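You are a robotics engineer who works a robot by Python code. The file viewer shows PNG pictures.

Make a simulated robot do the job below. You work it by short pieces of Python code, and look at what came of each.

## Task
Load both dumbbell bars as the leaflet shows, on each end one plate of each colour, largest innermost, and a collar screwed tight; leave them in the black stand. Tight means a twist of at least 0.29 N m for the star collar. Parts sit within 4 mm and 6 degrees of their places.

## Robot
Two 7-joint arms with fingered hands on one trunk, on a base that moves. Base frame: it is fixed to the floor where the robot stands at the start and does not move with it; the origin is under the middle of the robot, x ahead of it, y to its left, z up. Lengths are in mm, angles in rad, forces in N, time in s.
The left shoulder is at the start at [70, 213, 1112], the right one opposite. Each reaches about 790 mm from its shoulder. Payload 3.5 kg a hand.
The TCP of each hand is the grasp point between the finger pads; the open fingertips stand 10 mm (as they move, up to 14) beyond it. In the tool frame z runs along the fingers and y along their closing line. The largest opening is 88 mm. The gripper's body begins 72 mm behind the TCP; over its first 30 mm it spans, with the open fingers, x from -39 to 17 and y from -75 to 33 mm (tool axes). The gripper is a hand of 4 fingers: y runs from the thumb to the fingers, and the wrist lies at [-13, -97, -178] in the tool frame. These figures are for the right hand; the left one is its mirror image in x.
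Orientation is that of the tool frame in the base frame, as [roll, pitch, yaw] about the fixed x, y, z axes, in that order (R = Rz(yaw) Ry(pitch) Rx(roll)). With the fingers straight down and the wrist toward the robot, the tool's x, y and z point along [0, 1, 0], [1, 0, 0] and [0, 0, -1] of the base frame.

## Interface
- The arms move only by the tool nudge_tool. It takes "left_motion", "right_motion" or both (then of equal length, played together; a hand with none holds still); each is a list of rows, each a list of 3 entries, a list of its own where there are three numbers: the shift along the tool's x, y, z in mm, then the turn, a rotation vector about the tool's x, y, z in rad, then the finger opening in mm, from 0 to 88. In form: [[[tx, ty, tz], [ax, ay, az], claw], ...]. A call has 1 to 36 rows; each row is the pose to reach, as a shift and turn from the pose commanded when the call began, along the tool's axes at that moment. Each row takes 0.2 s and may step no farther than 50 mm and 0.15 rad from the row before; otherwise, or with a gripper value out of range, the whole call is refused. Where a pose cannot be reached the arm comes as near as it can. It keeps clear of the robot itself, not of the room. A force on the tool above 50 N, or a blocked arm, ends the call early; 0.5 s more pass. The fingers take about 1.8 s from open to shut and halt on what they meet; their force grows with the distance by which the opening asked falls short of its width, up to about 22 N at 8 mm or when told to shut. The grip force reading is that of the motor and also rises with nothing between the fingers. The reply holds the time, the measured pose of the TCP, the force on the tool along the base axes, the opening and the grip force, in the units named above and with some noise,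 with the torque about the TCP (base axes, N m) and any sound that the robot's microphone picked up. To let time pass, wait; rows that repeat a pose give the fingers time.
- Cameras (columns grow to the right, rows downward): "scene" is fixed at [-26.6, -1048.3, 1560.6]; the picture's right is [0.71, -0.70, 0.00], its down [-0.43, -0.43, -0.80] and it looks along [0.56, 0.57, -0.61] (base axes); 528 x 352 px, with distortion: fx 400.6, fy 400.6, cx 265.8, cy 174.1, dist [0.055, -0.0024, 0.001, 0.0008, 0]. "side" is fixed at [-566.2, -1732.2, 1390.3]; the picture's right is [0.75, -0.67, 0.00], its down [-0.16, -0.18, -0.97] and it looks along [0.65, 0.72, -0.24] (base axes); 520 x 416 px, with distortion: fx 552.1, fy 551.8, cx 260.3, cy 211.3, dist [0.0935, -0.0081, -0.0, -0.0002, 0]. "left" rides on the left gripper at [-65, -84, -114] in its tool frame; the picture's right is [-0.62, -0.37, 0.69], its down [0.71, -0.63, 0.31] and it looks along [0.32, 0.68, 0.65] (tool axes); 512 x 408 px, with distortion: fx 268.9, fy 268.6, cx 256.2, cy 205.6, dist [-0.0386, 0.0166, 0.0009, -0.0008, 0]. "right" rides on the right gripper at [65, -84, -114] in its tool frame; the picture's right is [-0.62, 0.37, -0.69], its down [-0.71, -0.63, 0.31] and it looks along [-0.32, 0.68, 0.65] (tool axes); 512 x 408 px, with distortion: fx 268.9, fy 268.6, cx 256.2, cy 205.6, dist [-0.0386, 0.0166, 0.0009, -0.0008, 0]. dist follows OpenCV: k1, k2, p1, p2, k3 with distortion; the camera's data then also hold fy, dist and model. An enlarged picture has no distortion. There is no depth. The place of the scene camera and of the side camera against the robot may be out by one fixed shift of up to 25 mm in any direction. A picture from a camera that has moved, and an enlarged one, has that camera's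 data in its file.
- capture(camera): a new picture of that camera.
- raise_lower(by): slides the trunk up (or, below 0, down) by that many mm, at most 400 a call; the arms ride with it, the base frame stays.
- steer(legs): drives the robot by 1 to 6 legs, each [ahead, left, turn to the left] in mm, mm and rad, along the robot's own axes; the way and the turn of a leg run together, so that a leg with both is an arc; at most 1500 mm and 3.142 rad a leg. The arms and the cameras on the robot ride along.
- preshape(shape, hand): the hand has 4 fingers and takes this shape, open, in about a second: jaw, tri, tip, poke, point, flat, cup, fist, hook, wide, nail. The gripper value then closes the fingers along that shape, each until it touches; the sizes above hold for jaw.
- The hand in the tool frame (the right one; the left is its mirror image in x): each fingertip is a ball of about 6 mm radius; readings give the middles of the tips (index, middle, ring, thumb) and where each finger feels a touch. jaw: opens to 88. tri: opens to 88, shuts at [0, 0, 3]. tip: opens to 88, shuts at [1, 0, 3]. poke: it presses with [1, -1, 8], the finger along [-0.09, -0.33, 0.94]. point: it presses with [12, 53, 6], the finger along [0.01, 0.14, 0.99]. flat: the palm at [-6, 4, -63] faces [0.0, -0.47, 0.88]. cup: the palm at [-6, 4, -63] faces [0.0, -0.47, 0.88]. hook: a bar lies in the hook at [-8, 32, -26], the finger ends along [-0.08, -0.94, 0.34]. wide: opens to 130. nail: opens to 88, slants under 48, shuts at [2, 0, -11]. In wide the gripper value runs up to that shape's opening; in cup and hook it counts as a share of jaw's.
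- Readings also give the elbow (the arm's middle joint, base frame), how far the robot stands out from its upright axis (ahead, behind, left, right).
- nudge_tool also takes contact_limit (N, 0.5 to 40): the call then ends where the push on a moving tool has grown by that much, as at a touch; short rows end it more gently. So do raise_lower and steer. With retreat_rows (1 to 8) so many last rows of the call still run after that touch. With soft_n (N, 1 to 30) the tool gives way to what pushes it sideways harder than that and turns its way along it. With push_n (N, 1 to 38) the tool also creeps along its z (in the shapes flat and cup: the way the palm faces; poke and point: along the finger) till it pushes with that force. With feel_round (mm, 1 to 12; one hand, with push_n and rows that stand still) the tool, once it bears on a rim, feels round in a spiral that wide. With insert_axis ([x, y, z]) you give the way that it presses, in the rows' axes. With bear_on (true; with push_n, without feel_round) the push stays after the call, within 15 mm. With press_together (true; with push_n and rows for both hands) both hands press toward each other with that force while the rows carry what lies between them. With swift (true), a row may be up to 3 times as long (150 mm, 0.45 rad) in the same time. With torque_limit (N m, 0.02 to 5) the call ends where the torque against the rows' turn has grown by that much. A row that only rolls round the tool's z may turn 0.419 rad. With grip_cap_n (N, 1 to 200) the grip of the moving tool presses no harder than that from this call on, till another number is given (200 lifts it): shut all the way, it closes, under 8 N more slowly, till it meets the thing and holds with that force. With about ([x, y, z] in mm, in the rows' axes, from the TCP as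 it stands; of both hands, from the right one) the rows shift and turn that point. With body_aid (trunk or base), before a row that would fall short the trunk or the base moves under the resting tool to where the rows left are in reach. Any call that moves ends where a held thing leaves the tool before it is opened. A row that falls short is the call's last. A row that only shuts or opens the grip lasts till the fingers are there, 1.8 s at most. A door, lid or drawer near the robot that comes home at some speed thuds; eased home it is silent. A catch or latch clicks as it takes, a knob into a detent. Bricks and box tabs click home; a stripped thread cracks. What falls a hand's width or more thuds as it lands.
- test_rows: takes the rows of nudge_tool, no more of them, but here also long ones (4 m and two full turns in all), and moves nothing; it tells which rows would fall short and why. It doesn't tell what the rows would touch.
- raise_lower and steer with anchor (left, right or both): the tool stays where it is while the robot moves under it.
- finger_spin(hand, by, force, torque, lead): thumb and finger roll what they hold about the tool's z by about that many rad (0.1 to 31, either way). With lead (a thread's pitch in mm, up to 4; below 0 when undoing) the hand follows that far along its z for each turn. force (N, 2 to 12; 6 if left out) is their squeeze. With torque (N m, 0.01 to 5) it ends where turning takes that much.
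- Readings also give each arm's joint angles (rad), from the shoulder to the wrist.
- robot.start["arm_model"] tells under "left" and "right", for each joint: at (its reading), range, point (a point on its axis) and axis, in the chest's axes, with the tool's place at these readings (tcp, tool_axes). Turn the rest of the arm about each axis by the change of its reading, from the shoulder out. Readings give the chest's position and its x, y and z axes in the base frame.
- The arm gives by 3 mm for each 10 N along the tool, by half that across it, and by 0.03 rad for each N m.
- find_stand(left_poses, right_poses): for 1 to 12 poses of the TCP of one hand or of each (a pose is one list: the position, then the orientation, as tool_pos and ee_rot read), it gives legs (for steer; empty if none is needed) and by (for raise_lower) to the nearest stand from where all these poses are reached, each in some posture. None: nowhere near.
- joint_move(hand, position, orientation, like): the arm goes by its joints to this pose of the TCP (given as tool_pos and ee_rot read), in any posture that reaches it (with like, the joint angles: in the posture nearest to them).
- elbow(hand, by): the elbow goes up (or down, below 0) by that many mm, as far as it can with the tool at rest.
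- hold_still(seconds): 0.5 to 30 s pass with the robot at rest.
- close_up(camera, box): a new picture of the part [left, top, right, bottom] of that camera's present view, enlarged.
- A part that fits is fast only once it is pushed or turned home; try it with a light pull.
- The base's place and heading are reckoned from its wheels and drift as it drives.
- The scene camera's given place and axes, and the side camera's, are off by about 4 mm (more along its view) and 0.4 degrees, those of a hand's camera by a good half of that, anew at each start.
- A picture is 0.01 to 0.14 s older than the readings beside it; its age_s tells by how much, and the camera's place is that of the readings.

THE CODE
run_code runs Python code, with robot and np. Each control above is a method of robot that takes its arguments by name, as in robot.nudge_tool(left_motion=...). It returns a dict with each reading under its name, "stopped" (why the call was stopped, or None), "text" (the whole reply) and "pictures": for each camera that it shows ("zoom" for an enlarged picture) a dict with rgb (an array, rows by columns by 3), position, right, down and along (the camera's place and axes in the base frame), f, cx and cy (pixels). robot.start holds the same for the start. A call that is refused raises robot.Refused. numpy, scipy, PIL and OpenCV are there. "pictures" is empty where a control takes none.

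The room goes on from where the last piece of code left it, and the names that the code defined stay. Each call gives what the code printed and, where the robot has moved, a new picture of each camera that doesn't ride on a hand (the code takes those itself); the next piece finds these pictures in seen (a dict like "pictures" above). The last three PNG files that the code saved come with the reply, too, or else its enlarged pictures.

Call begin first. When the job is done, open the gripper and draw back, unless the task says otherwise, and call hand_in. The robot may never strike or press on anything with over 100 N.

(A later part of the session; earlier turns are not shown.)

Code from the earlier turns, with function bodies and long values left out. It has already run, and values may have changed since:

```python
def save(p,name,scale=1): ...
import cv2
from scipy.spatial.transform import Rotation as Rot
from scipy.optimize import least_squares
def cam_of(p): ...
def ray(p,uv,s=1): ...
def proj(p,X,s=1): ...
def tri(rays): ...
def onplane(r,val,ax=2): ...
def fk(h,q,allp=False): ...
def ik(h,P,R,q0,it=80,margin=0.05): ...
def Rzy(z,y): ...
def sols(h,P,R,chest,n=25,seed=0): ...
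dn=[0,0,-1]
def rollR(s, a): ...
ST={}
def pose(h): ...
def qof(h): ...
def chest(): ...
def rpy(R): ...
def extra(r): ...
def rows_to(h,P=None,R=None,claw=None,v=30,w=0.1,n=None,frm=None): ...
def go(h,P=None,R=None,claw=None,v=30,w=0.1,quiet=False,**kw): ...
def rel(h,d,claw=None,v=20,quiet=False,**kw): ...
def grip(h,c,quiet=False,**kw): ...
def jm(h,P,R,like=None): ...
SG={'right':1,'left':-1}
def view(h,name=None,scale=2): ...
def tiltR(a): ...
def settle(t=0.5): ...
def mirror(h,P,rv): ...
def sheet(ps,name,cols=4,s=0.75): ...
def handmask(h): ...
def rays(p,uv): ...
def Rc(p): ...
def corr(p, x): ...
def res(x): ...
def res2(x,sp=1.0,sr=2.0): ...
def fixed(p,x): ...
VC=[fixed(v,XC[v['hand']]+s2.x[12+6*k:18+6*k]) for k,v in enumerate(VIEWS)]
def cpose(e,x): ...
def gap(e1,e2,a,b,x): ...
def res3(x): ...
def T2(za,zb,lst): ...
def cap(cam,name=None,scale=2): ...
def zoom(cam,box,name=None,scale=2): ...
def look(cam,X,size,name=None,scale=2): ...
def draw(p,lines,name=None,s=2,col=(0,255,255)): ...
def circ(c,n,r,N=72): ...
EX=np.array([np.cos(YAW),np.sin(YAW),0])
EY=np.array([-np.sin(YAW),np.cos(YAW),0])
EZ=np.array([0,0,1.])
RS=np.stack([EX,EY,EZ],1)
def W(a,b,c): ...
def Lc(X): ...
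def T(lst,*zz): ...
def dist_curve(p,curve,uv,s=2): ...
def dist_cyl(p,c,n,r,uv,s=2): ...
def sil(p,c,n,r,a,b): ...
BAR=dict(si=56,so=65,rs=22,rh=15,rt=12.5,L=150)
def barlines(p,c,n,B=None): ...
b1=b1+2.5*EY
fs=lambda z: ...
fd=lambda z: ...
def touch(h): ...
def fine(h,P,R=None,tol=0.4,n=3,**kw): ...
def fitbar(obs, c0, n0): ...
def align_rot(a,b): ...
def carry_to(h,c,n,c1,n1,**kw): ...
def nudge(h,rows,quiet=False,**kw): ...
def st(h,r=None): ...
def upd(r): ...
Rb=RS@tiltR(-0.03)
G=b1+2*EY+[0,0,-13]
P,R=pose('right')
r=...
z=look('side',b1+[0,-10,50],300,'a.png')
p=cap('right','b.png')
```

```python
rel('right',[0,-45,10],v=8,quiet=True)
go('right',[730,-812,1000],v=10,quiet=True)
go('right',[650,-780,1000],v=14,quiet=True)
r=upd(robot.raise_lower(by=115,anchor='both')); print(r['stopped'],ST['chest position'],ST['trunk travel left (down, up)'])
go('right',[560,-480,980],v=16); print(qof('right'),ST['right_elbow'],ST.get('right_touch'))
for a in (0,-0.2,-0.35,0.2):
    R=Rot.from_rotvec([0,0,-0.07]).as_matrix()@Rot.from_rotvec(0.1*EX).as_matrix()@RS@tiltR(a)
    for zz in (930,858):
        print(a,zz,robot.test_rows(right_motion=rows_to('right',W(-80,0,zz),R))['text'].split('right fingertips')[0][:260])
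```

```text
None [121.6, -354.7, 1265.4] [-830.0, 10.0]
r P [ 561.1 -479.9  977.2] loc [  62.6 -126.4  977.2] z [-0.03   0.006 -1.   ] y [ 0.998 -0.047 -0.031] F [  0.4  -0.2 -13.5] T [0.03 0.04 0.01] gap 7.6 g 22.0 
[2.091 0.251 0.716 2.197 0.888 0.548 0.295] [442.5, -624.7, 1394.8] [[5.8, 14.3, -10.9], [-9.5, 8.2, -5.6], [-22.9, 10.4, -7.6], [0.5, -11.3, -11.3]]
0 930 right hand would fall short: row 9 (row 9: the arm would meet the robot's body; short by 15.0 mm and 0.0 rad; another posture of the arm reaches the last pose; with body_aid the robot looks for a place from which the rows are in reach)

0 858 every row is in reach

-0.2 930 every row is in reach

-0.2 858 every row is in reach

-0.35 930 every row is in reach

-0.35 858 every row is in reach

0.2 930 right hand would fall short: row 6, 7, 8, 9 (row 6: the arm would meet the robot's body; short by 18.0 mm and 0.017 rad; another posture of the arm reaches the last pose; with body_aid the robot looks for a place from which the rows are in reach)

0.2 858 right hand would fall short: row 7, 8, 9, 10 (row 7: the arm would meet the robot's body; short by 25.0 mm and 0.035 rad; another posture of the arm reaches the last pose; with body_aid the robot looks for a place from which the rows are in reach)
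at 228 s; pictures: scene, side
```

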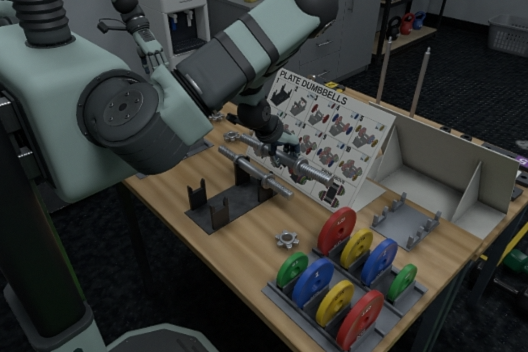

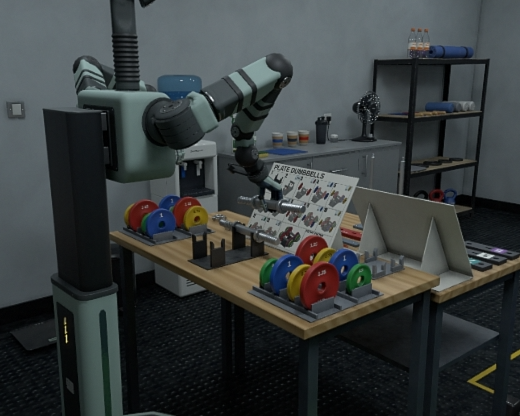

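```python
R=Rot.from_rotvec([0,0,-0.07]).as_matrix()@Rot.from_rotvec(0.08*EX).as_matrix()@RS@tiltR(-0.2)
go('right',W(-80,0,915),R,v=10,w=0.03); settle(1.5); st('right'); print(ST.get('right_touch'),qof('right'))
za_=look('side',W(-80,0,915),240); zb_=look('scene',W(-80,0,915),220)
draw(za_,barlines(za_,W(-78,0,934),EY),'a.png'); draw(zb_,barlines(zb_,W(-78,0,934),EY),'b.png')
```

```text
r P [ 423.4 -347.   916.3] loc [-81.1   0.1 916.3] z [-0.189  0.087 -0.978] y [ 0.979 -0.057 -0.195] F [  0.1   0.2 -13.1] T [ 0.04  0.08 -0.02] gap 7.3 g 22.3 
r P [ 423.6 -347.2  916.1] loc [-80.9  -0.1 916.1] z [-0.189  0.088 -0.978] y [ 0.98  -0.054 -0.194] F [ -0.7  -0.2 -13.7] T [ 0.05  0.07 -0.01] gap 7.3 g 21.8 
[[5.8, 14.1, -10.8], [-10.2, 13.7, -11.4], [-24.5, 11.5, -7.7], [1.1, -11.6, -11.2]] [ 1.827 -0.251  0.958  2.201  1.197  0.503  0.972]
at 235 s; pictures: scene, side, a.png, b.png
```

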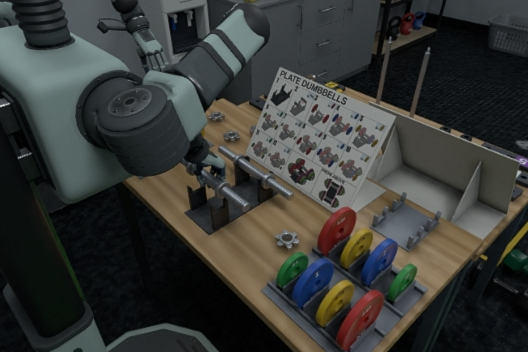

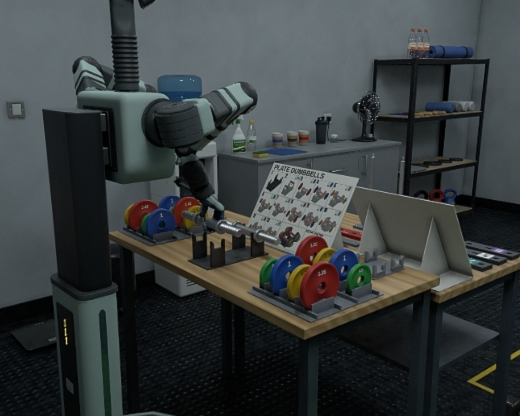

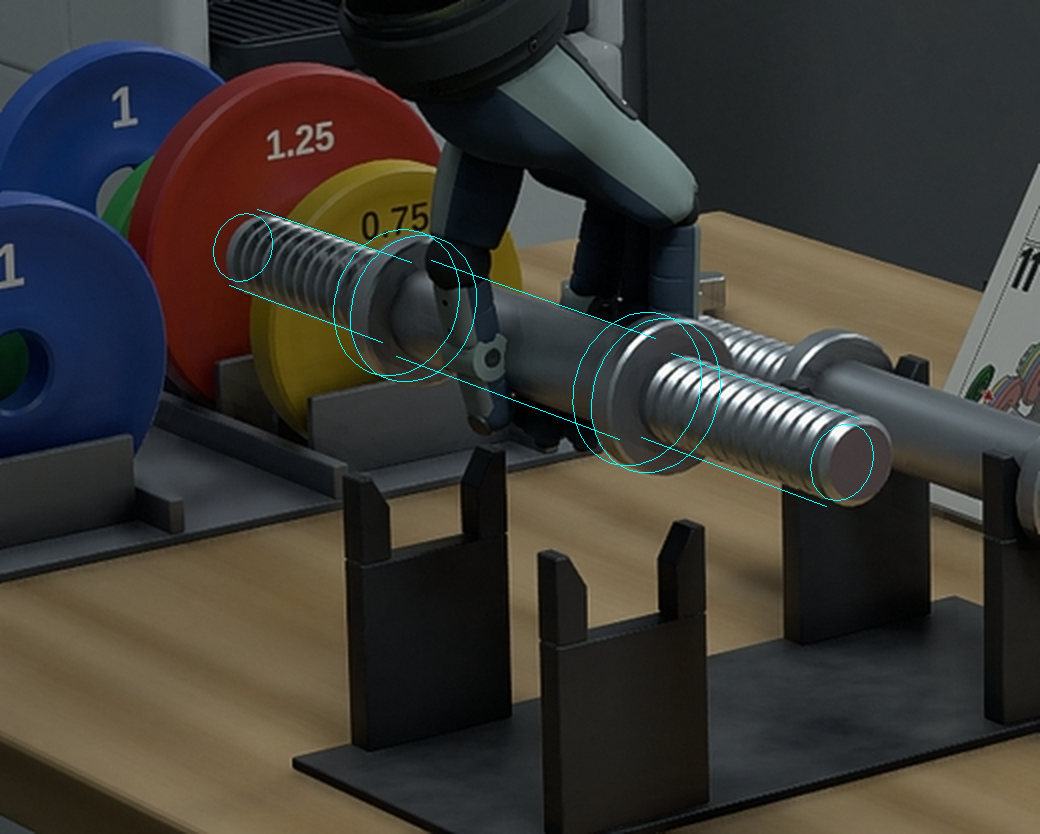

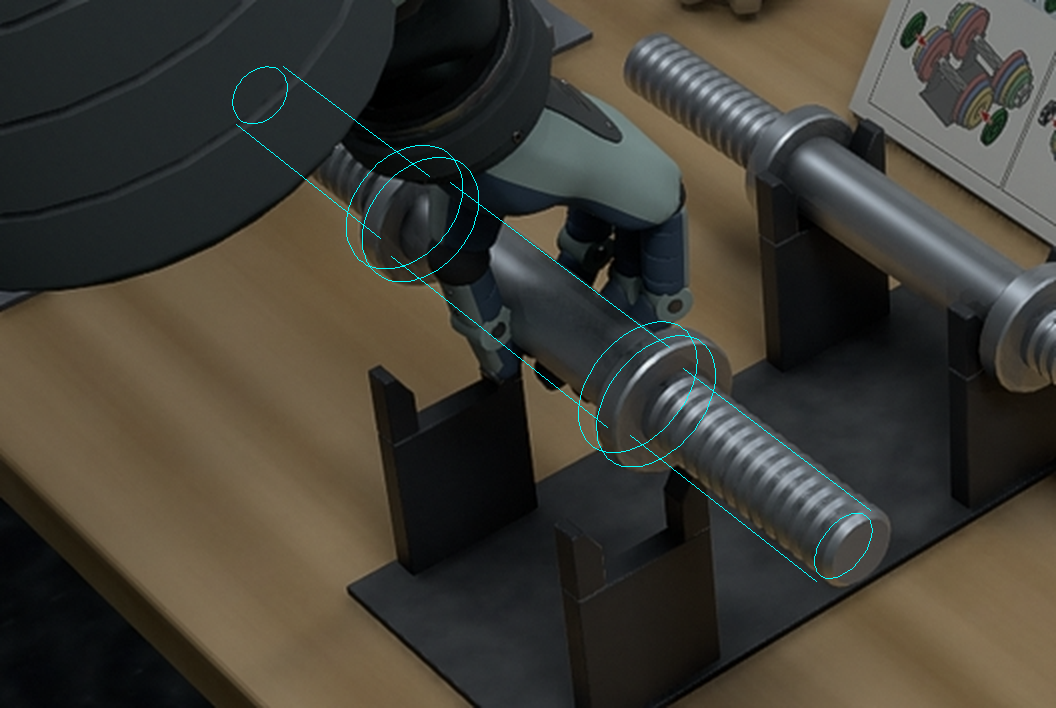

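```python
c,n=fitbar([(za_,'pt',-152,(860,463)),(zb_,'pt',-152,(859,549)),(za_,'circ',(66,22),[(350,308)]),(zb_,'circ',(66,22),[(361,228)]),
 (za_,'circ',(150,12.3),[(226,252),(262,214)]),(za_,'circ',(-57,22),[(590,395),(668,316)]),(zb_,'circ',(-57,22),[(596,412)]),(zb_,'circ',(-66,22),[(731,375),(655,470)])],W(-76,0,934),EY)
carry_to('right',c,n,W(-79.3,0,914),EY,v=4,w=0.02); settle(1); st('right')
za_=look('side',W(-80,0,895),240); zb_=look('scene',W(-80,0,895),220)
draw(za_,barlines(za_,W(-79.3,0,914),EY),'a.png'); draw(zb_,barlines(zb_,W(-79.3,0,914),EY)+barlines(zb_,W(80,0,878),EY),'b.png')
```

```text
bar [-75.4  -4.1 933.4] [-0.001  1.    -0.004] res [-0.3  0.9  1.6 -0.2 -0.5 -0.1  0.7  0.3 -0.2 -1.  -1.4 -0.1 -0.1]
r P [ 420.5 -340.6  897.6] loc [-84.3   6.3 897.6] z [-0.187  0.097 -0.978] y [ 0.98  -0.052 -0.193] F [ -0.4  -0.1 -12.5] T [0.08 0.05 0.02] gap 7.3 g 21.8 
r P [ 420.7 -341.   897.7] loc [-84.1   5.9 897.7] z [-0.188  0.093 -0.978] y [ 0.98  -0.053 -0.194] F [ -1.5  -1.  -13.7] T [ 0.05  0.04 -0.04] gap 7.3 g 21.8
at 238 s; pictures: scene, side, a.png, b.png
```

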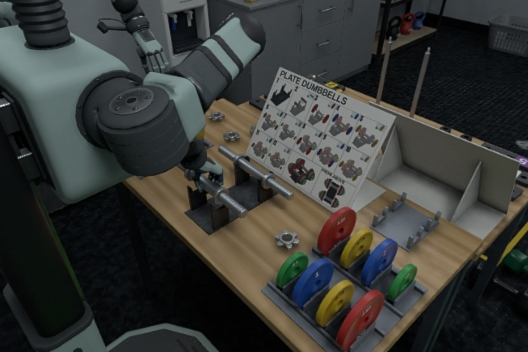

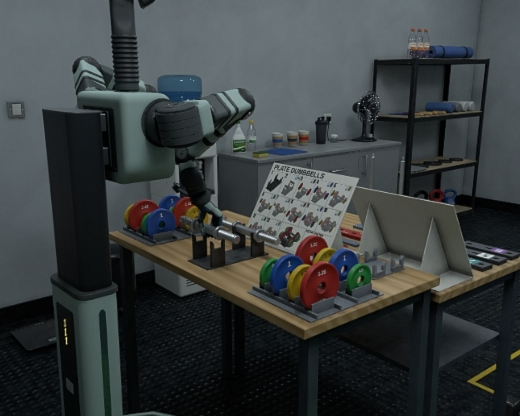

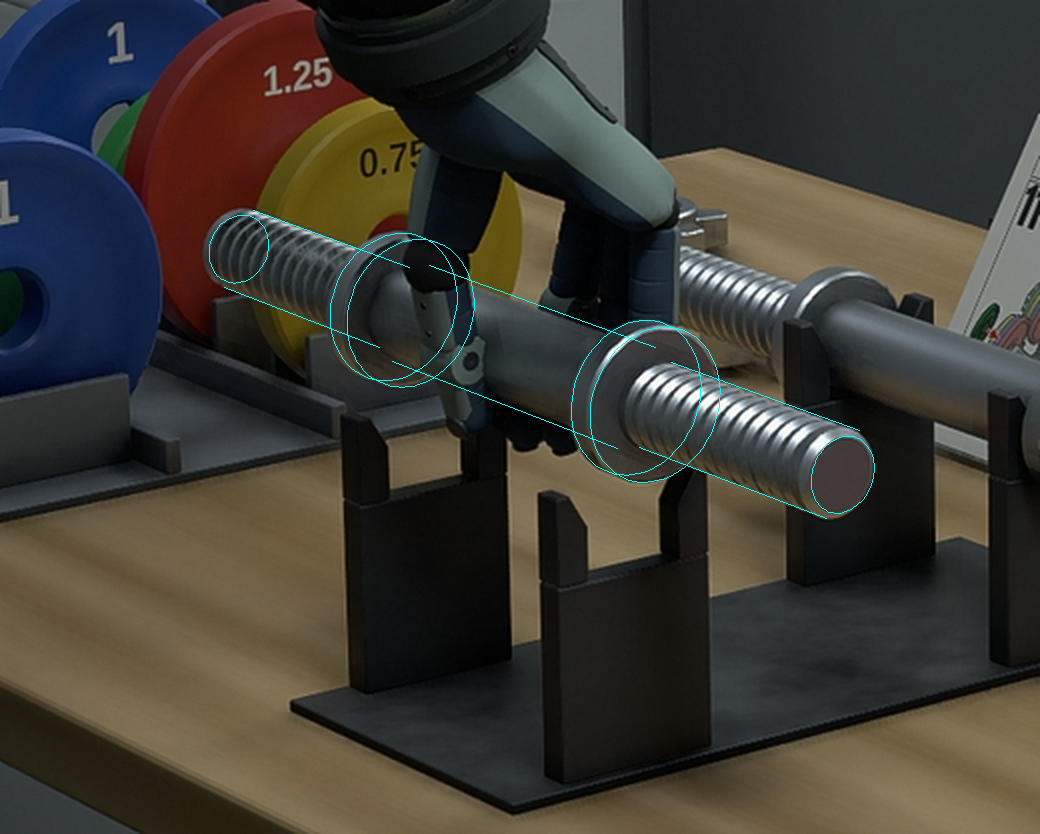

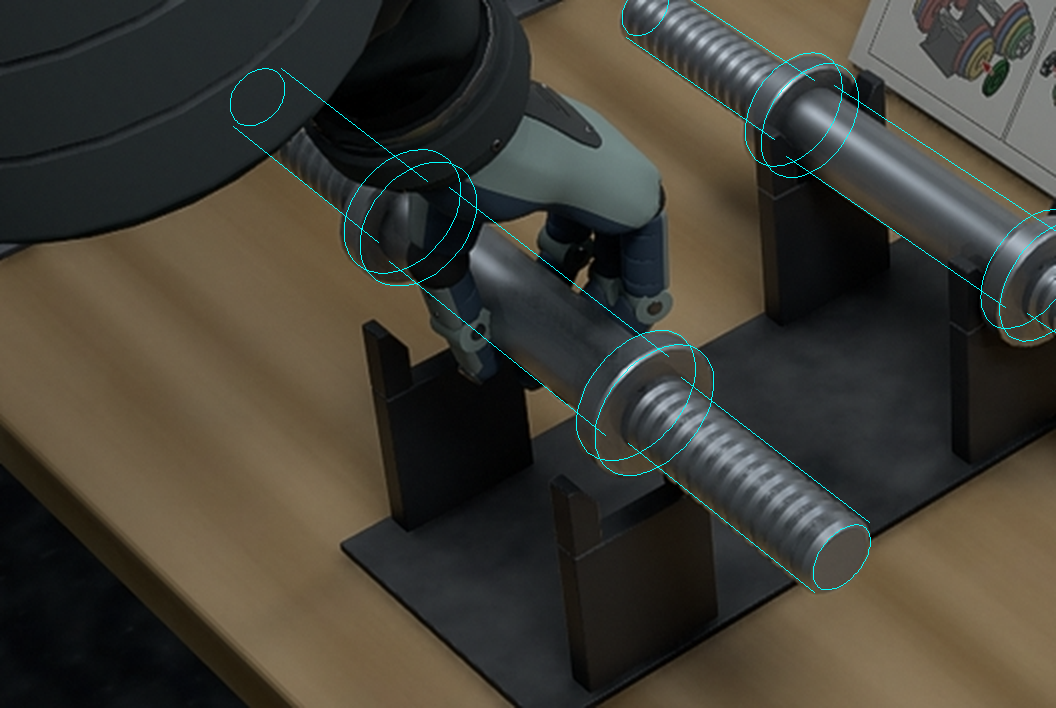

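```python
r=rel('right',[0.5,-0.5,-41],v=3,contact_limit=7); r=settle(1); st('right'); print(r['right_mean force'],r.get('right_touch'))
za_=look('side',W(-80,0,885),240); draw(za_,barlines(za_,W(-79.3,0,877),EY),'a.png')
```

```text
r P [ 421.3 -342.8  859.6] loc [-83.4   4.2 859.6] z [-0.192  0.094 -0.977] y [ 0.979 -0.053 -0.198] F [  0.3  -0.7 -13.5] T [ 0.05  0.06 -0.01] gap 7.3 g 21.9 STOP stopped in row 18 (right hand): the force on the tool changed by as much as was asked; the
r P [ 420.7 -342.3  859.1] loc [-84.    4.6 859.1] z [-0.19   0.094 -0.977] y [ 0.979 -0.053 -0.196] F [  0.6  -1.4 -11.5] T [ 0.05  0.07 -0.01] gap 7.3 g 21.6 
[0.46, -0.09, -12.05] [[5.3, 14.0, -12.4], [-11.5, 13.8, -11.4], [-23.5, 10.9, -7.9], [0.5, -11.2, -10.9]]
at 243 s; pictures: scene, side, a.png
```

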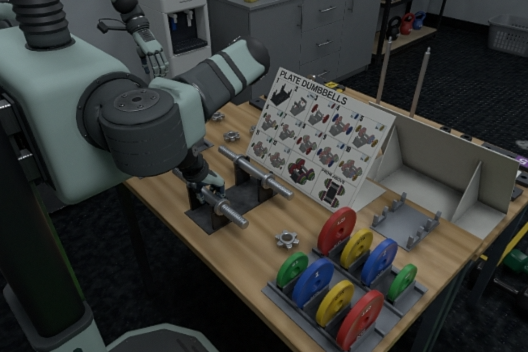

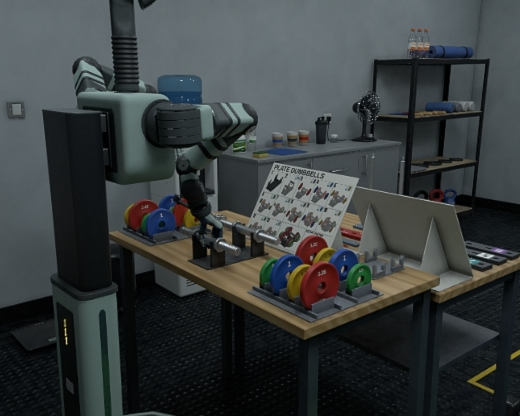

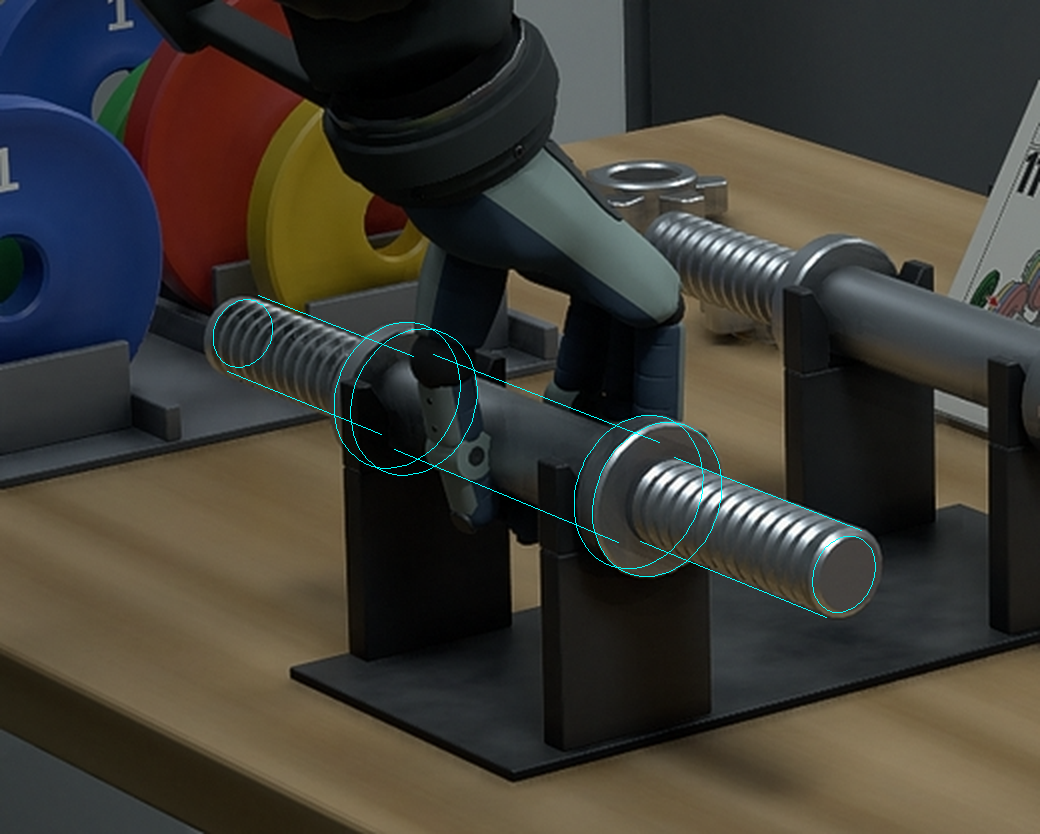

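```python
rel('right',[0,0,-2],v=2,quiet=True)
for c in (12,18,26,40,56): grip('right',c,quiet=True)
settle()
rel('right',[0,0,65],v=10,contact_limit=8)
RP={h:RS@Rzy(dn,[0,SG[h],0]) for h in SG}
go('right',[520,-520,1000],quiet=True)
go('right',[560,-640,1040],RP['right'],claw=30); settle(); print(qof('right'),ST['right_elbow'])
za_=look('side',W(0,0,878),280); zb_=look('scene',W(0,0,878),260)
BF=W(80,0,877.3); BN=W(-79.3,0,877.3)
draw(za_,barlines(za_,BN,EY)+barlines(za_,BF,EY),'a.png'); draw(zb_,barlines(zb_,BN,EY)+barlines(zb_,BF,EY),'b.png')
p=cap('right'); draw(p,barlines(p,BN,EY)+barlines(p,BF,EY),'c.png')
```

```text
r P [ 420.5 -341.9  922.7] loc [-84.2   5.  922.7] z [-0.19   0.094 -0.977] y [ 0.979 -0.054 -0.196] F [ 0.3 -0.1  0.3] T [0.04 0.   0.02] gap 53.0 g 0.1 
r P [ 560.9 -641.3 1038.3] loc [  69.8 -287.6 1038.3] z [-0.006  0.006 -1.   ] y [0.005 1.    0.006] F [ 0.3 -0.1  0.4] T [ 0.   -0.01  0.03] gap 31.9 g 0.1 
[ 2.194  1.042  0.714  1.702  0.742 -0.752 -2.283] [323.7, -814.0, 1343.8]
at 260 s; pictures: scene, side, a.png, b.png, c.png
```

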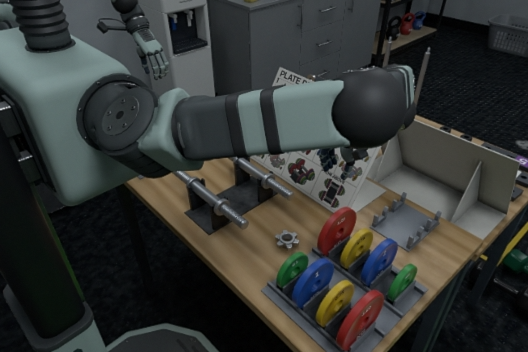

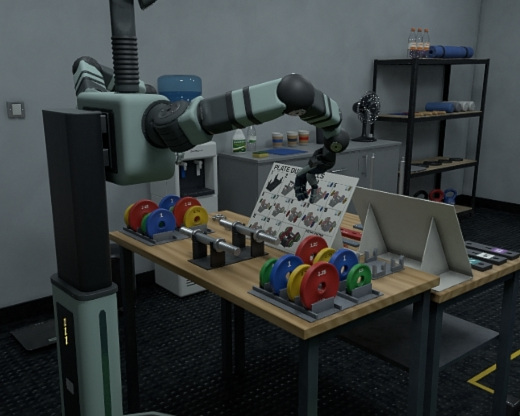

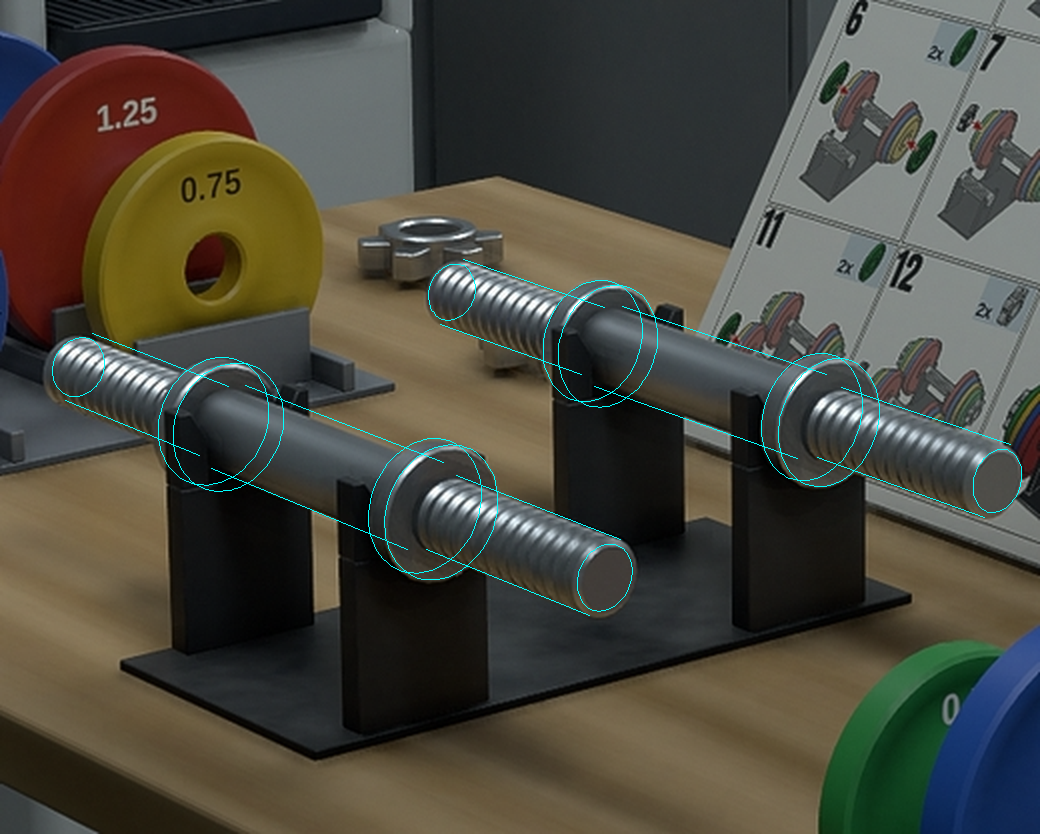

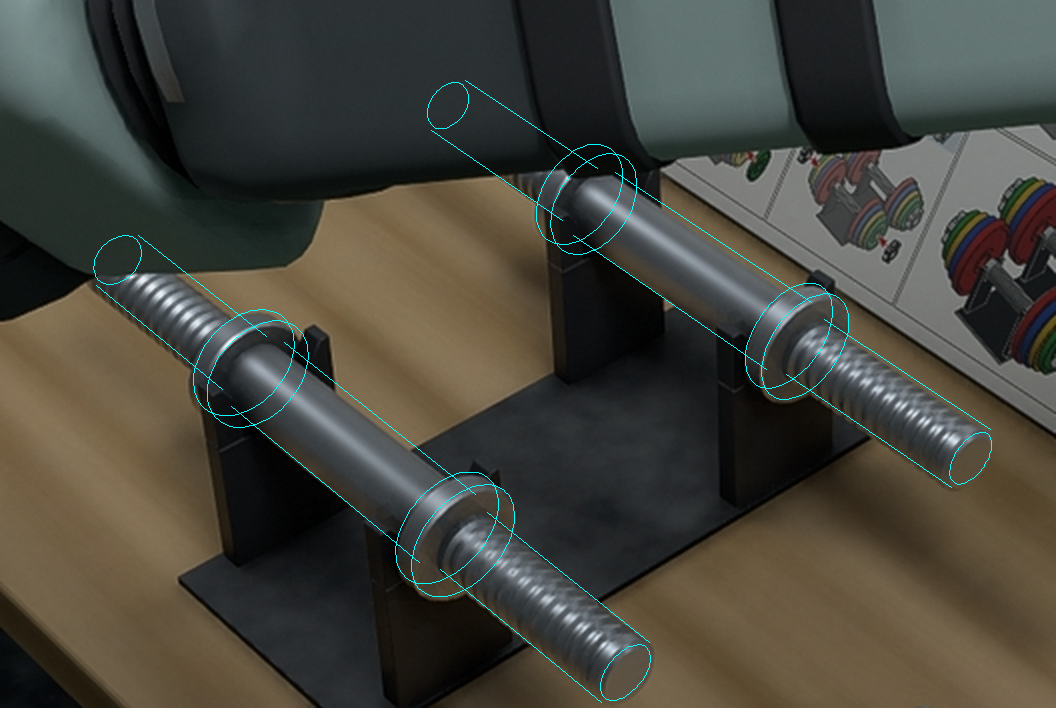

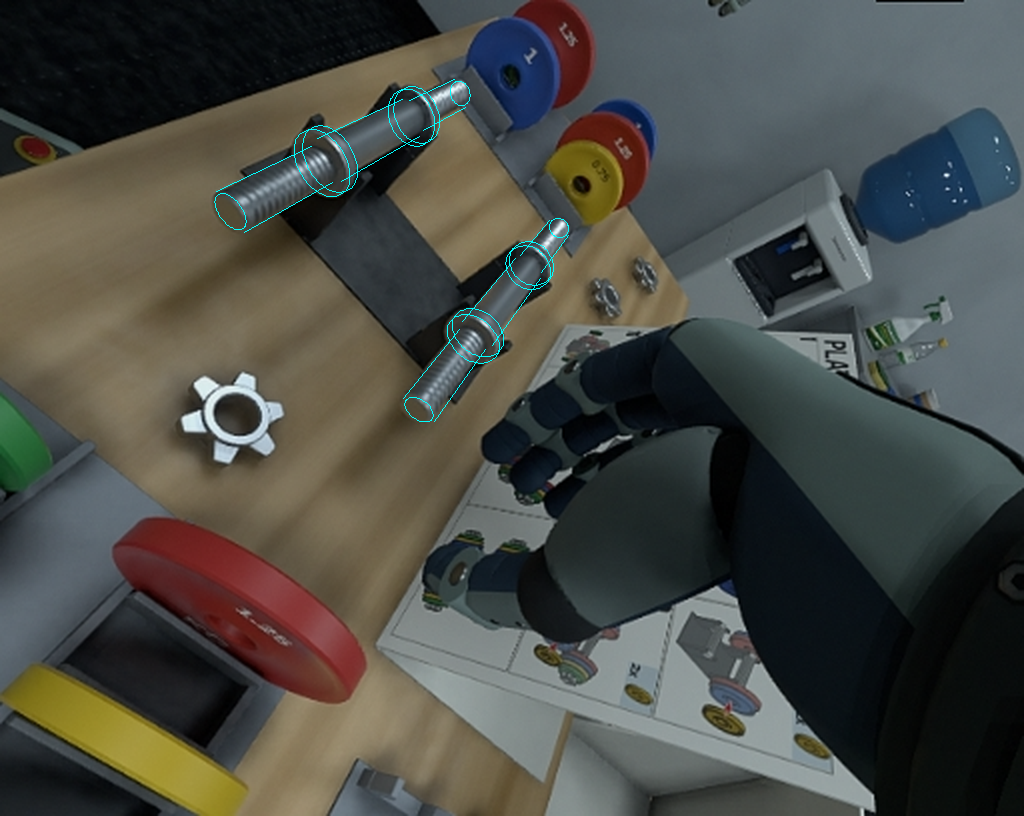

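```python
from scipy.ndimage import map_coordinates
from scipy.spatial import ConvexHull
def colmask(p,col):
    a=cv2.GaussianBlur(p['rgb'].astype(np.float32),(0,0),0.6); r,g,b=a[...,0],a[...,1],a[...,2]; s=r+g+b+12
    if col=='red': m=(r-np.maximum(g,b)*1.0)/s; th=0.24
    elif col=='blue': m=(b-(r*0.6+g*0.4))/s; th=0.2
    elif col=='green': m=(g-np.maximum(r,b))/s; th=0.13
    else: m=np.minimum((np.minimum(r,g)-b)/s, 0.24+ (g/(r+1)-0.62)); th=0.235
    return m-th
PL={'red':dict(R=65,t=17),'blue':dict(R=57,t=17),'yellow':dict(R=50,t=16),'green':dict(R=43,t=16)}
def frame(n):
    n=np.array(n,float); n/=np.linalg.norm(n); a=np.cross(n,[0,0,1.]); a/=np.linalg.norm(a); return a,n,np.cross(a,n)
TH=np.linspace(0,2*np.pi,180,endpoint=False)
def plate_pts(c,n,R,t,ch=1.5):
    a,n,b=frame(n); ring=np.cos(TH)[:,None]*a+np.sin(TH)[:,None]*b
    return np.vstack([c+n*s*(t/2-ch)+ring*R for s in(1,-1)]+[c+n*s*t/2+ring*(R-ch) for s in(1,-1)])
def platelines(c,n,col,rh=14):
    R,t=PL[col]['R'],PL[col]['t']; n=np.array(n)/np.linalg.norm(n)
    return [circ(c+n*s*(t/2-1.5),n,R) for s in(1,-1)]+[circ(c+n*s*t/2,n,rh) for s in(1,-1)]
def fitplate(pics,col,c0,n0=None,free='xyzab',wins=(6,4,2.5,1.5,1.2),prior=(5,5,5,0.1,0.1,3,2),verbose=True,masks=None):
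    n0=EY if n0 is None else np.array(n0,float); c0=np.array(c0,float); idx=['xyzabRt'.index(k) for k in free]
    def un(v):
        x=np.zeros(7); x[idx]=v; n=n0+x[3]*EX+x[4]*EZ
        return c0+RS@x[:3],n/np.linalg.norm(n),PL[col]['R']+x[5],PL[col]['t']+x[6]
    M=[colmask(p,col) for p in pics]; v=np.zeros(len(idx)); pr=np.array(prior)[idx]
    for wmm in wins:
        obs=[]; X=plate_pts(*un(v))
        for p,m in zip(pics,M):
            uv=proj(p,X); hv=ConvexHull(uv).vertices; mmpx=((X.mean(0)-p['position'])@p['along'])/p['f']
            H=uv[hv]; e1=np.roll(H,-1,0)-H; e0=H-np.roll(H,1,0); l1=np.linalg.norm(e1,axis=1); l0=np.linalg.norm(e0,axis=1)
            tg=e1/l1[:,None]+e0/l0[:,None]; tg/=np.linalg.norm(tg,axis=1)[:,None]; nr=np.c_[tg[:,1],-tg[:,0]]
            w=wmm/mmpx+2; ts=np.arange(-w-2,w+2.01,0.25); Q=H[:,None,:]+ts[None,:,None]*nr[:,None,:]
            val=map_coordinates(m,[Q[...,1],Q[...,0]],order=1,cval=np.nan); ks=[];us=[]
            for i in range(len(hv)):
                f=val[i]
                if np.isnan(f).any(): continue
                cr=[j for j in range(8,len(ts)-9) if f[j]>0>=f[j+1] and f[j-8]>0.01 and f[j+8]<-0.01]
                if not cr: continue
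                j=min(cr,key=lambda j:abs(ts[j])); mid=0.5*(f[j-8]+f[j+8]); seg=f[j-8:j+9]-mid; jj=np.where((seg[:-1]>0)&(seg[1:]<=0))[0]
                if len(jj)==0: continue
                k=jj[0]; tt=ts[j-8+k]+0.25*seg[k]/(seg[k]-seg[k+1]); ks.append(i); us.append(H[i]+tt*nr[i])
            if ks: obs.append((p,hv[ks],np.array(us),nr[ks],mmpx))
        if not obs: print('no edges'); return None
        def f(v):
            X=plate_pts(*un(v)); return np.r_[np.concatenate([((proj(p,X[k])-u)*nr).sum(1)*mm for p,k,u,nr,mm in obs]),v/pr*0.3]
        s=least_squares(f,v,loss='cauchy',f_scale=max(0.25,wmm/6),x_scale=pr); v=s.x
    c,n,R,t=un(v); rr=s.fun[:-len(idx)]
    if verbose: print(f'{col:6s} loc',Lc(c).round(1),'n',(RS.T@n).round(3),'R %.1f t %.1f'%(R,t),'N',[len(o[1]) for o in obs],'med %.2f'%np.median(np.abs(rr)))
    fitplate.obs=obs
    return c,n,R,t
za_=look('side',[480,-750,865],290); zb_=look('scene',[480,-750,865],290)
RACK={}
for row,x,cols in (('far',560,['red','yellow','blue','green']),('near',408,['green','blue','yellow','red'])):
    for k,col in enumerate(cols):
        c0=np.array([x+7,-663+(5 if row=='near' else 0),806+PL[col]['R']])-EY*59.5*k
        RACK['right',row,col]=fitplate([za_,zb_,VC[0],VC[7],VC[8],VC[9]],col,c0,free='xyzabRt',wins=(9,7,5,4,2.5,1.5,1.2))
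L=[]
for (h,row,col),(c,n,R,t) in RACK.items(): L+=[circ(c+n*s*(t/2-1.5),n,R) for s in(1,-1)]+[circ(c-n*t/2,n,14)]
draw(za_,L,'a.png'); draw(zb_,L,'b.png')
```

```text
red    loc [  75.5 -308.2  870.3] n [-0.006  1.     0.014] R 61.9 t 17.0 N [78, 116, 132, 136, 134, 122] med 0.20
yellow loc [  76.7 -366.9  859.5] n [0.027 0.999 0.03 ] R 48.3 t 16.4 N [36, 113, 87, 126, 107, 106] med 0.42
blue   loc [  75.6 -427.9  864.7] n [0.001 1.    0.   ] R 56.2 t 15.8 N [75, 120, 75, 99, 184, 114] med 0.38
green  loc [  75.7 -487.8  851.2] n [0.009 1.    0.003] R 44.1 t 12.8 N [128, 130, 173] med 0.26
green  loc [ -73.6 -308.1  850.5] n [-0.005  1.     0.008] R 44.0 t 13.7 N [84, 126, 151, 162, 81, 148] med 0.27
blue   loc [ -73.8 -367.8  863.1] n [-0.005  1.     0.007] R 57.0 t 17.8 N [99, 134, 83, 76, 77, 99] med 0.33
yellow loc [ -74.5 -427.8  858.1] n [-0.006  1.     0.024] R 50.5 t 14.0 N [69, 110, 50] med 0.38
red    loc [ -72.9 -487.3  868.7] n [0.014 1.    0.005] R 63.0 t 15.5 N [132, 114, 26] med 0.24
at 260 s; pictures: a.png, b.png
```

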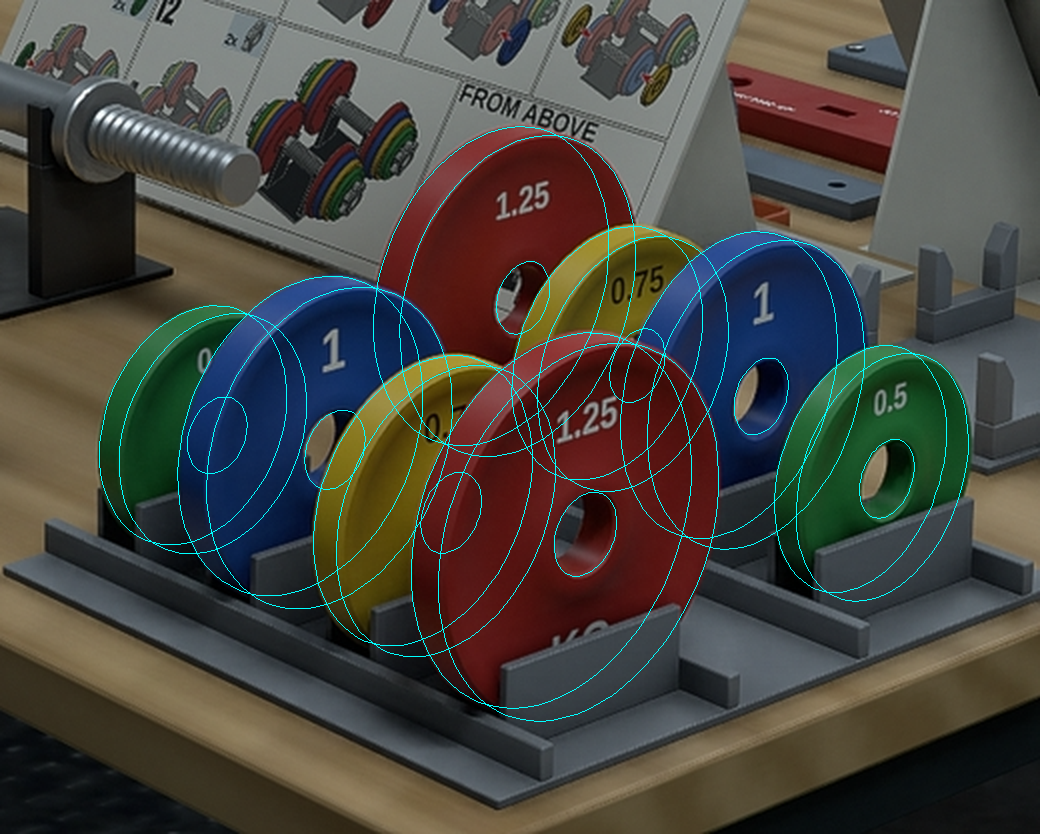

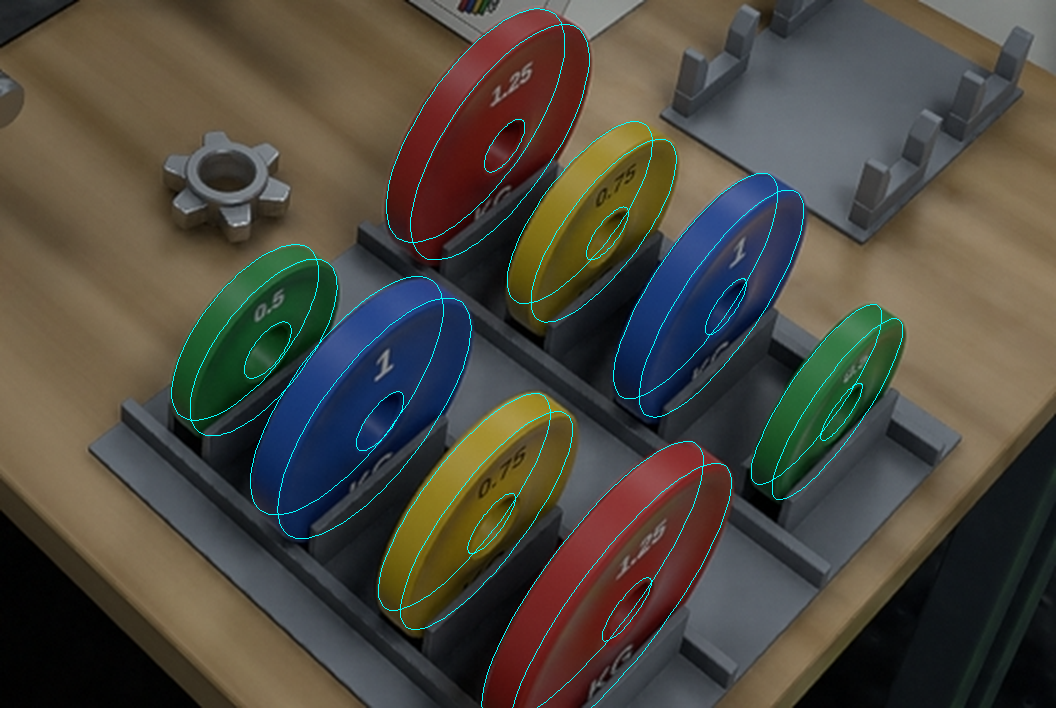

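```python
PL={'red':dict(R=63,t=16),'blue':dict(R=57,t=16),'yellow':dict(R=50,t=14.5),'green':dict(R=44,t=13)}
SLOT={('right','far',c):(75.6,-308-60*k) for k,c in enumerate(['red','yellow','blue','green'])}
SLOT.update({('right','near',c):(-73.8,-308-60*k) for k,c in enumerate(['green','blue','yellow','red'])})
def slotc(h,row,col): a,b=SLOT[h,row,col]; return W(a,b,806.6+PL[col]['R'])
def pick_plate(h,row,col,depth=16,c=None,R=None):
    c=slotc(h,row,col) if c is None else c; R=RP[h] if R is None else R
    G=c+EZ*(PL[col]['R']-depth+3)-2*EX; op=PL[col]['t']+16
    P,_=pose(h); top=np.array([G[0],G[1],max(G[2]+45,962)])
    go(h,top,R,claw=op,quiet=True); settle(); fine(h,top-[0,0,8],R,tol=0.8,n=2)
    r=go(h,G,R,v=8,contact_limit=5,quiet=True); settle()
    if r['stopped']: return None
    fine(h,G,R,tol=0.8,n=2,contact_limit=5)
    grip(h,0,quiet=True); r=settle(); st(h); print('   touch',r.get(h+'_touch'),'tips',r[h+'_fingertips'])
    P,R=pose(h); return R.T@(c-P)
hc=pick_plate('right','far','red',17)
r=rel('right',[0,0,55],v=6); r=settle(1); st('right'); print(r['right_mean force'],r.get('right_touch'),r['right_fingertips'])
P,R=pose('right'); c=P+R@hc; print(Lc(c))
za_=look('side',c+[0,0,40],260); zb_=look('scene',c+[0,0,40],260); p=cap('right')
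c1,n1,_,_=fitplate([za_,zb_],'red',c); c2,n2,_,_=fitplate([p],'red',c); fitplate([za_,zb_,p],'red',c,free='xyzabRt')
draw(za_,platelines(c1,n1,'red'),'a.png'); draw(zb_,platelines(c1,n1,'red'),'b.png'); draw(p,platelines(c1,n1,'red'),'c.png')
```

```text
r P [ 563.  -660.8  954.1] loc [  72.8 -307.   954.1] z [-0.001  0.003 -1.   ] y [-0.005  1.     0.003] F [ 0.3 -0.7  0.9] T [-0.02 -0.02 -0.03] gap 32.7 g 0.0 
r P [ 564.5 -662.3  918.8] loc [  74.4 -308.4  918.8] z [ 0.003 -0.001 -1.   ] y [ 0.002  1.    -0.001] F [-0.2 -0.8 -0.5] T [ 0.   -0.01 -0.04] gap 32.7 g 0.1 
r P [ 564.7 -661.9  918.7] loc [  74.5 -308.   918.7] z [ 0.001  0.002 -1.   ] y [-0.002  1.     0.002] F [1.  1.7 1.5] T [0.01 0.02 0.1 ] gap 9.9 g 22.0 
   touch [[4.2, 6.3, 3.8], [-8.7, 6.1, 3.4], [-23.5, 5.8, 0.2], [-0.1, -10.4, 1.4]] tips [[3.9, 10.8, 2.5], [-8.3, 9.8, 2.4], [-23.4, 9.6, 0.2], [2.1, -12.8, 2.2]]
r P [ 561.8 -660.6  974. ] loc [  71.6 -306.8  974. ] z [-0.003 -0.001 -1.   ] y [-0.003  1.    -0.001] F [ -0.6   0.  -12. ] T [ 0.02  0.03 -0.02] gap 8.5 g 22.3 
r P [ 561.8 -660.6  974.2] loc [  71.6 -306.8  974.2] z [-0.003 -0.001 -1.   ] y [-0.003  1.    -0.001] F [  0.1   0.  -11.9] T [0.01 0.02 0.  ] gap 8.5 g 22.3 
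[-0.16, -0.11, -12.5] [[4.0, 6.5, 2.9], [-10.3, 6.3, 2.6], [-22.8, 3.3, -0.1], [-0.1, -10.2, 2.6]] [[3.2, 9.2, 3.1], [-9.8, 8.5, 2.8], [-22.5, 7.1, -0.2], [-0.1, -12.1, 1.3]]
[  72.447 -306.942  925.096]
red    loc [  74.8 -309.5  922.3] n [ 0.103  0.995 -0.01 ] R 63.0 t 16.0 N [127, 148] med 0.16
red    loc [  75.5 -309.9  921.7] n [ 0.1    0.995 -0.011] R 63.0 t 16.0 N [155] med 0.12
red    loc [  75.2 -309.5  922. ] n [ 0.099  0.995 -0.012] R 62.9 t 16.8 N [127, 149, 156] med 0.23
at 276 s; pictures: scene, side, a.png, b.png, c.png
```

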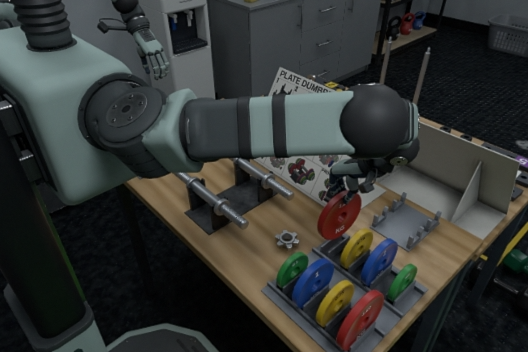

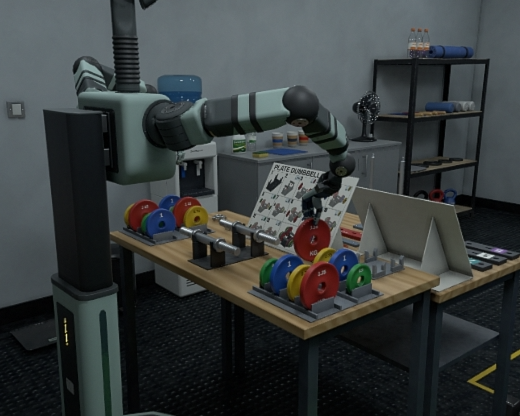

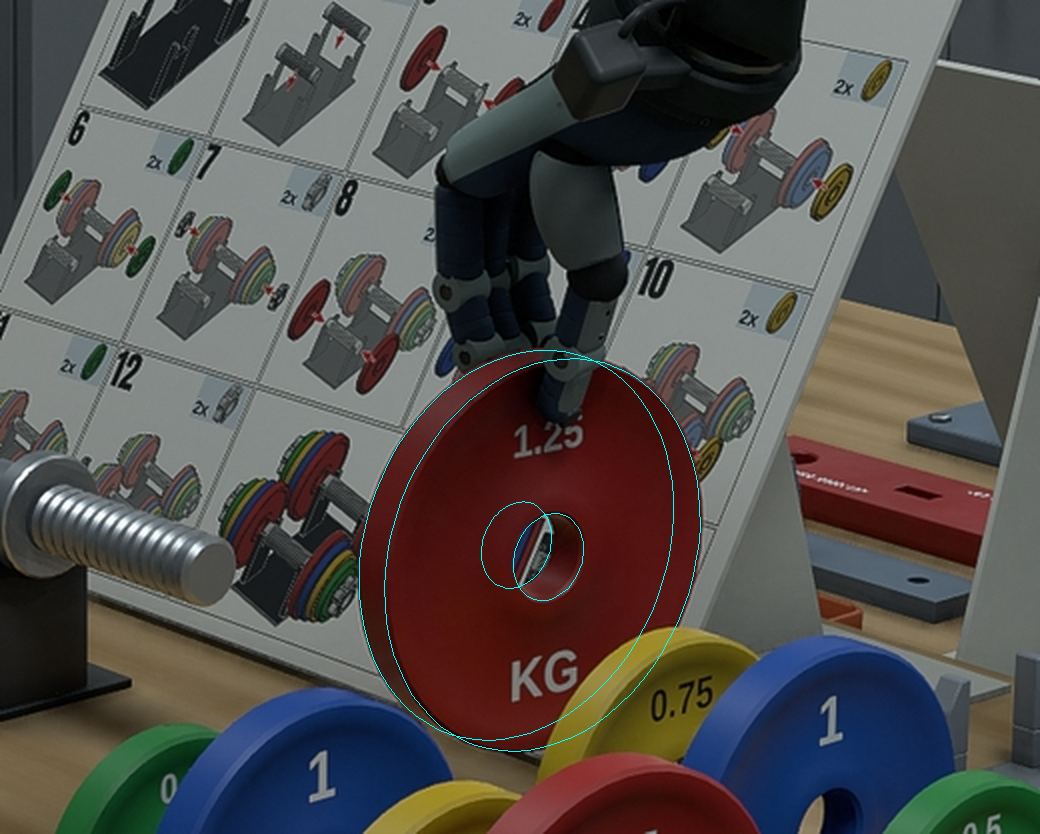

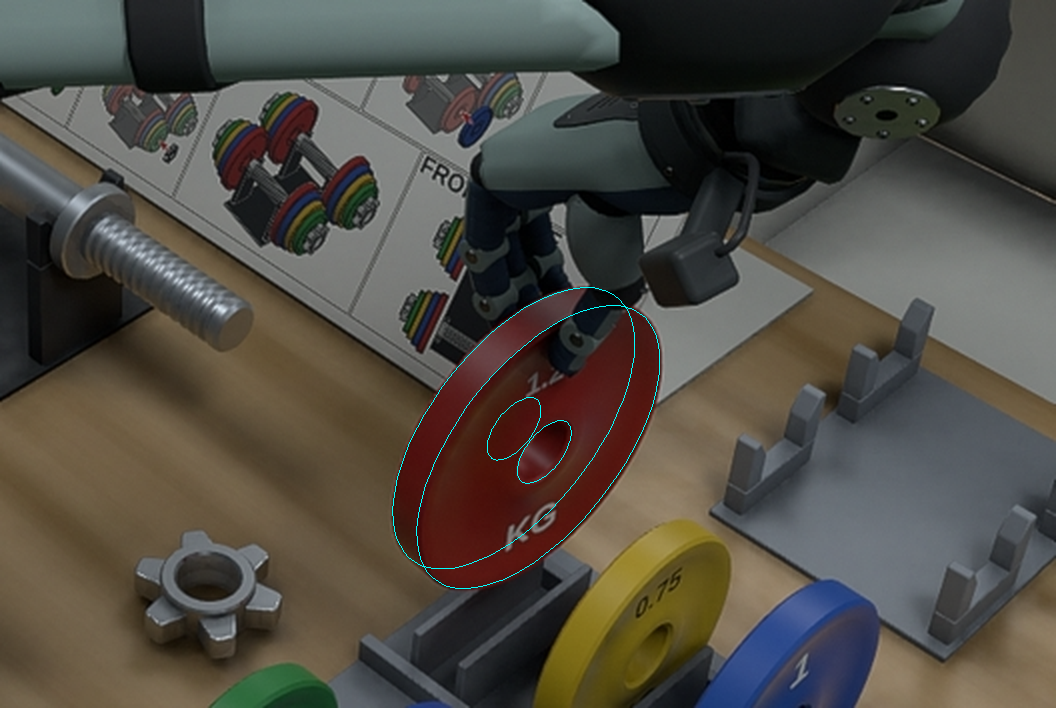

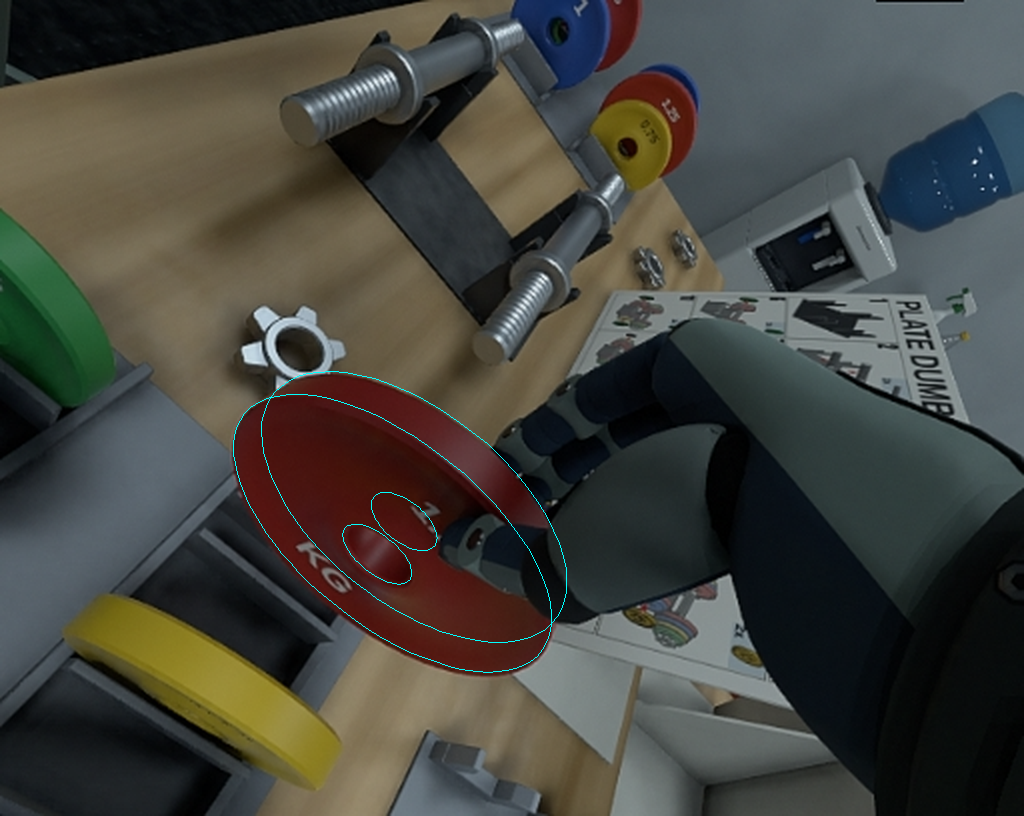

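```python
PL['red']['t']=16.5
def crop(p,X,mm,out=330,lines=None):
    u,v=proj(p,X)[0]; hw=mm/2/(((np.array(X)-p['position'])@p['along'])/p['f']); s=out/(2*hw)
    q=dict(p); A=np.array([[s,0,-(u-hw)*s],[0,s,-(v-hw)*s]]); q['rgb']=cv2.warpAffine(p['rgb'].astype(np.uint8),A,(out,out),flags=cv2.INTER_CUBIC)
    q['f']=p['f']*s; q['fy']=p.get('fy',p['f'])*s; q['cx']=(p['cx']-(u-hw))*s; q['cy']=(p['cy']-(v-hw))*s
    if lines is not None: q['rgb']=draw(q,lines,s=1)
    return q
def endlines(p,c,n,sg):
    e=c+n*sg*BAR['L']; return [circ(e,n,10.5),circ(e-n*sg*2,n,12.5)]+sil(p,c,n,12.5,sg*66,sg*150)
out=[]
for sg in(-1,1):
    e=BF+EY*sg*152
    for cam in('side','scene','right'):
        z=look(cam,e,50); out.append(crop(z,e-EY*sg*8,60,lines=endlines(z,BF,EY,sg)))
sheet(out,'a.png',3,1)
```

```text
at 276 s; pictures: a.png
```

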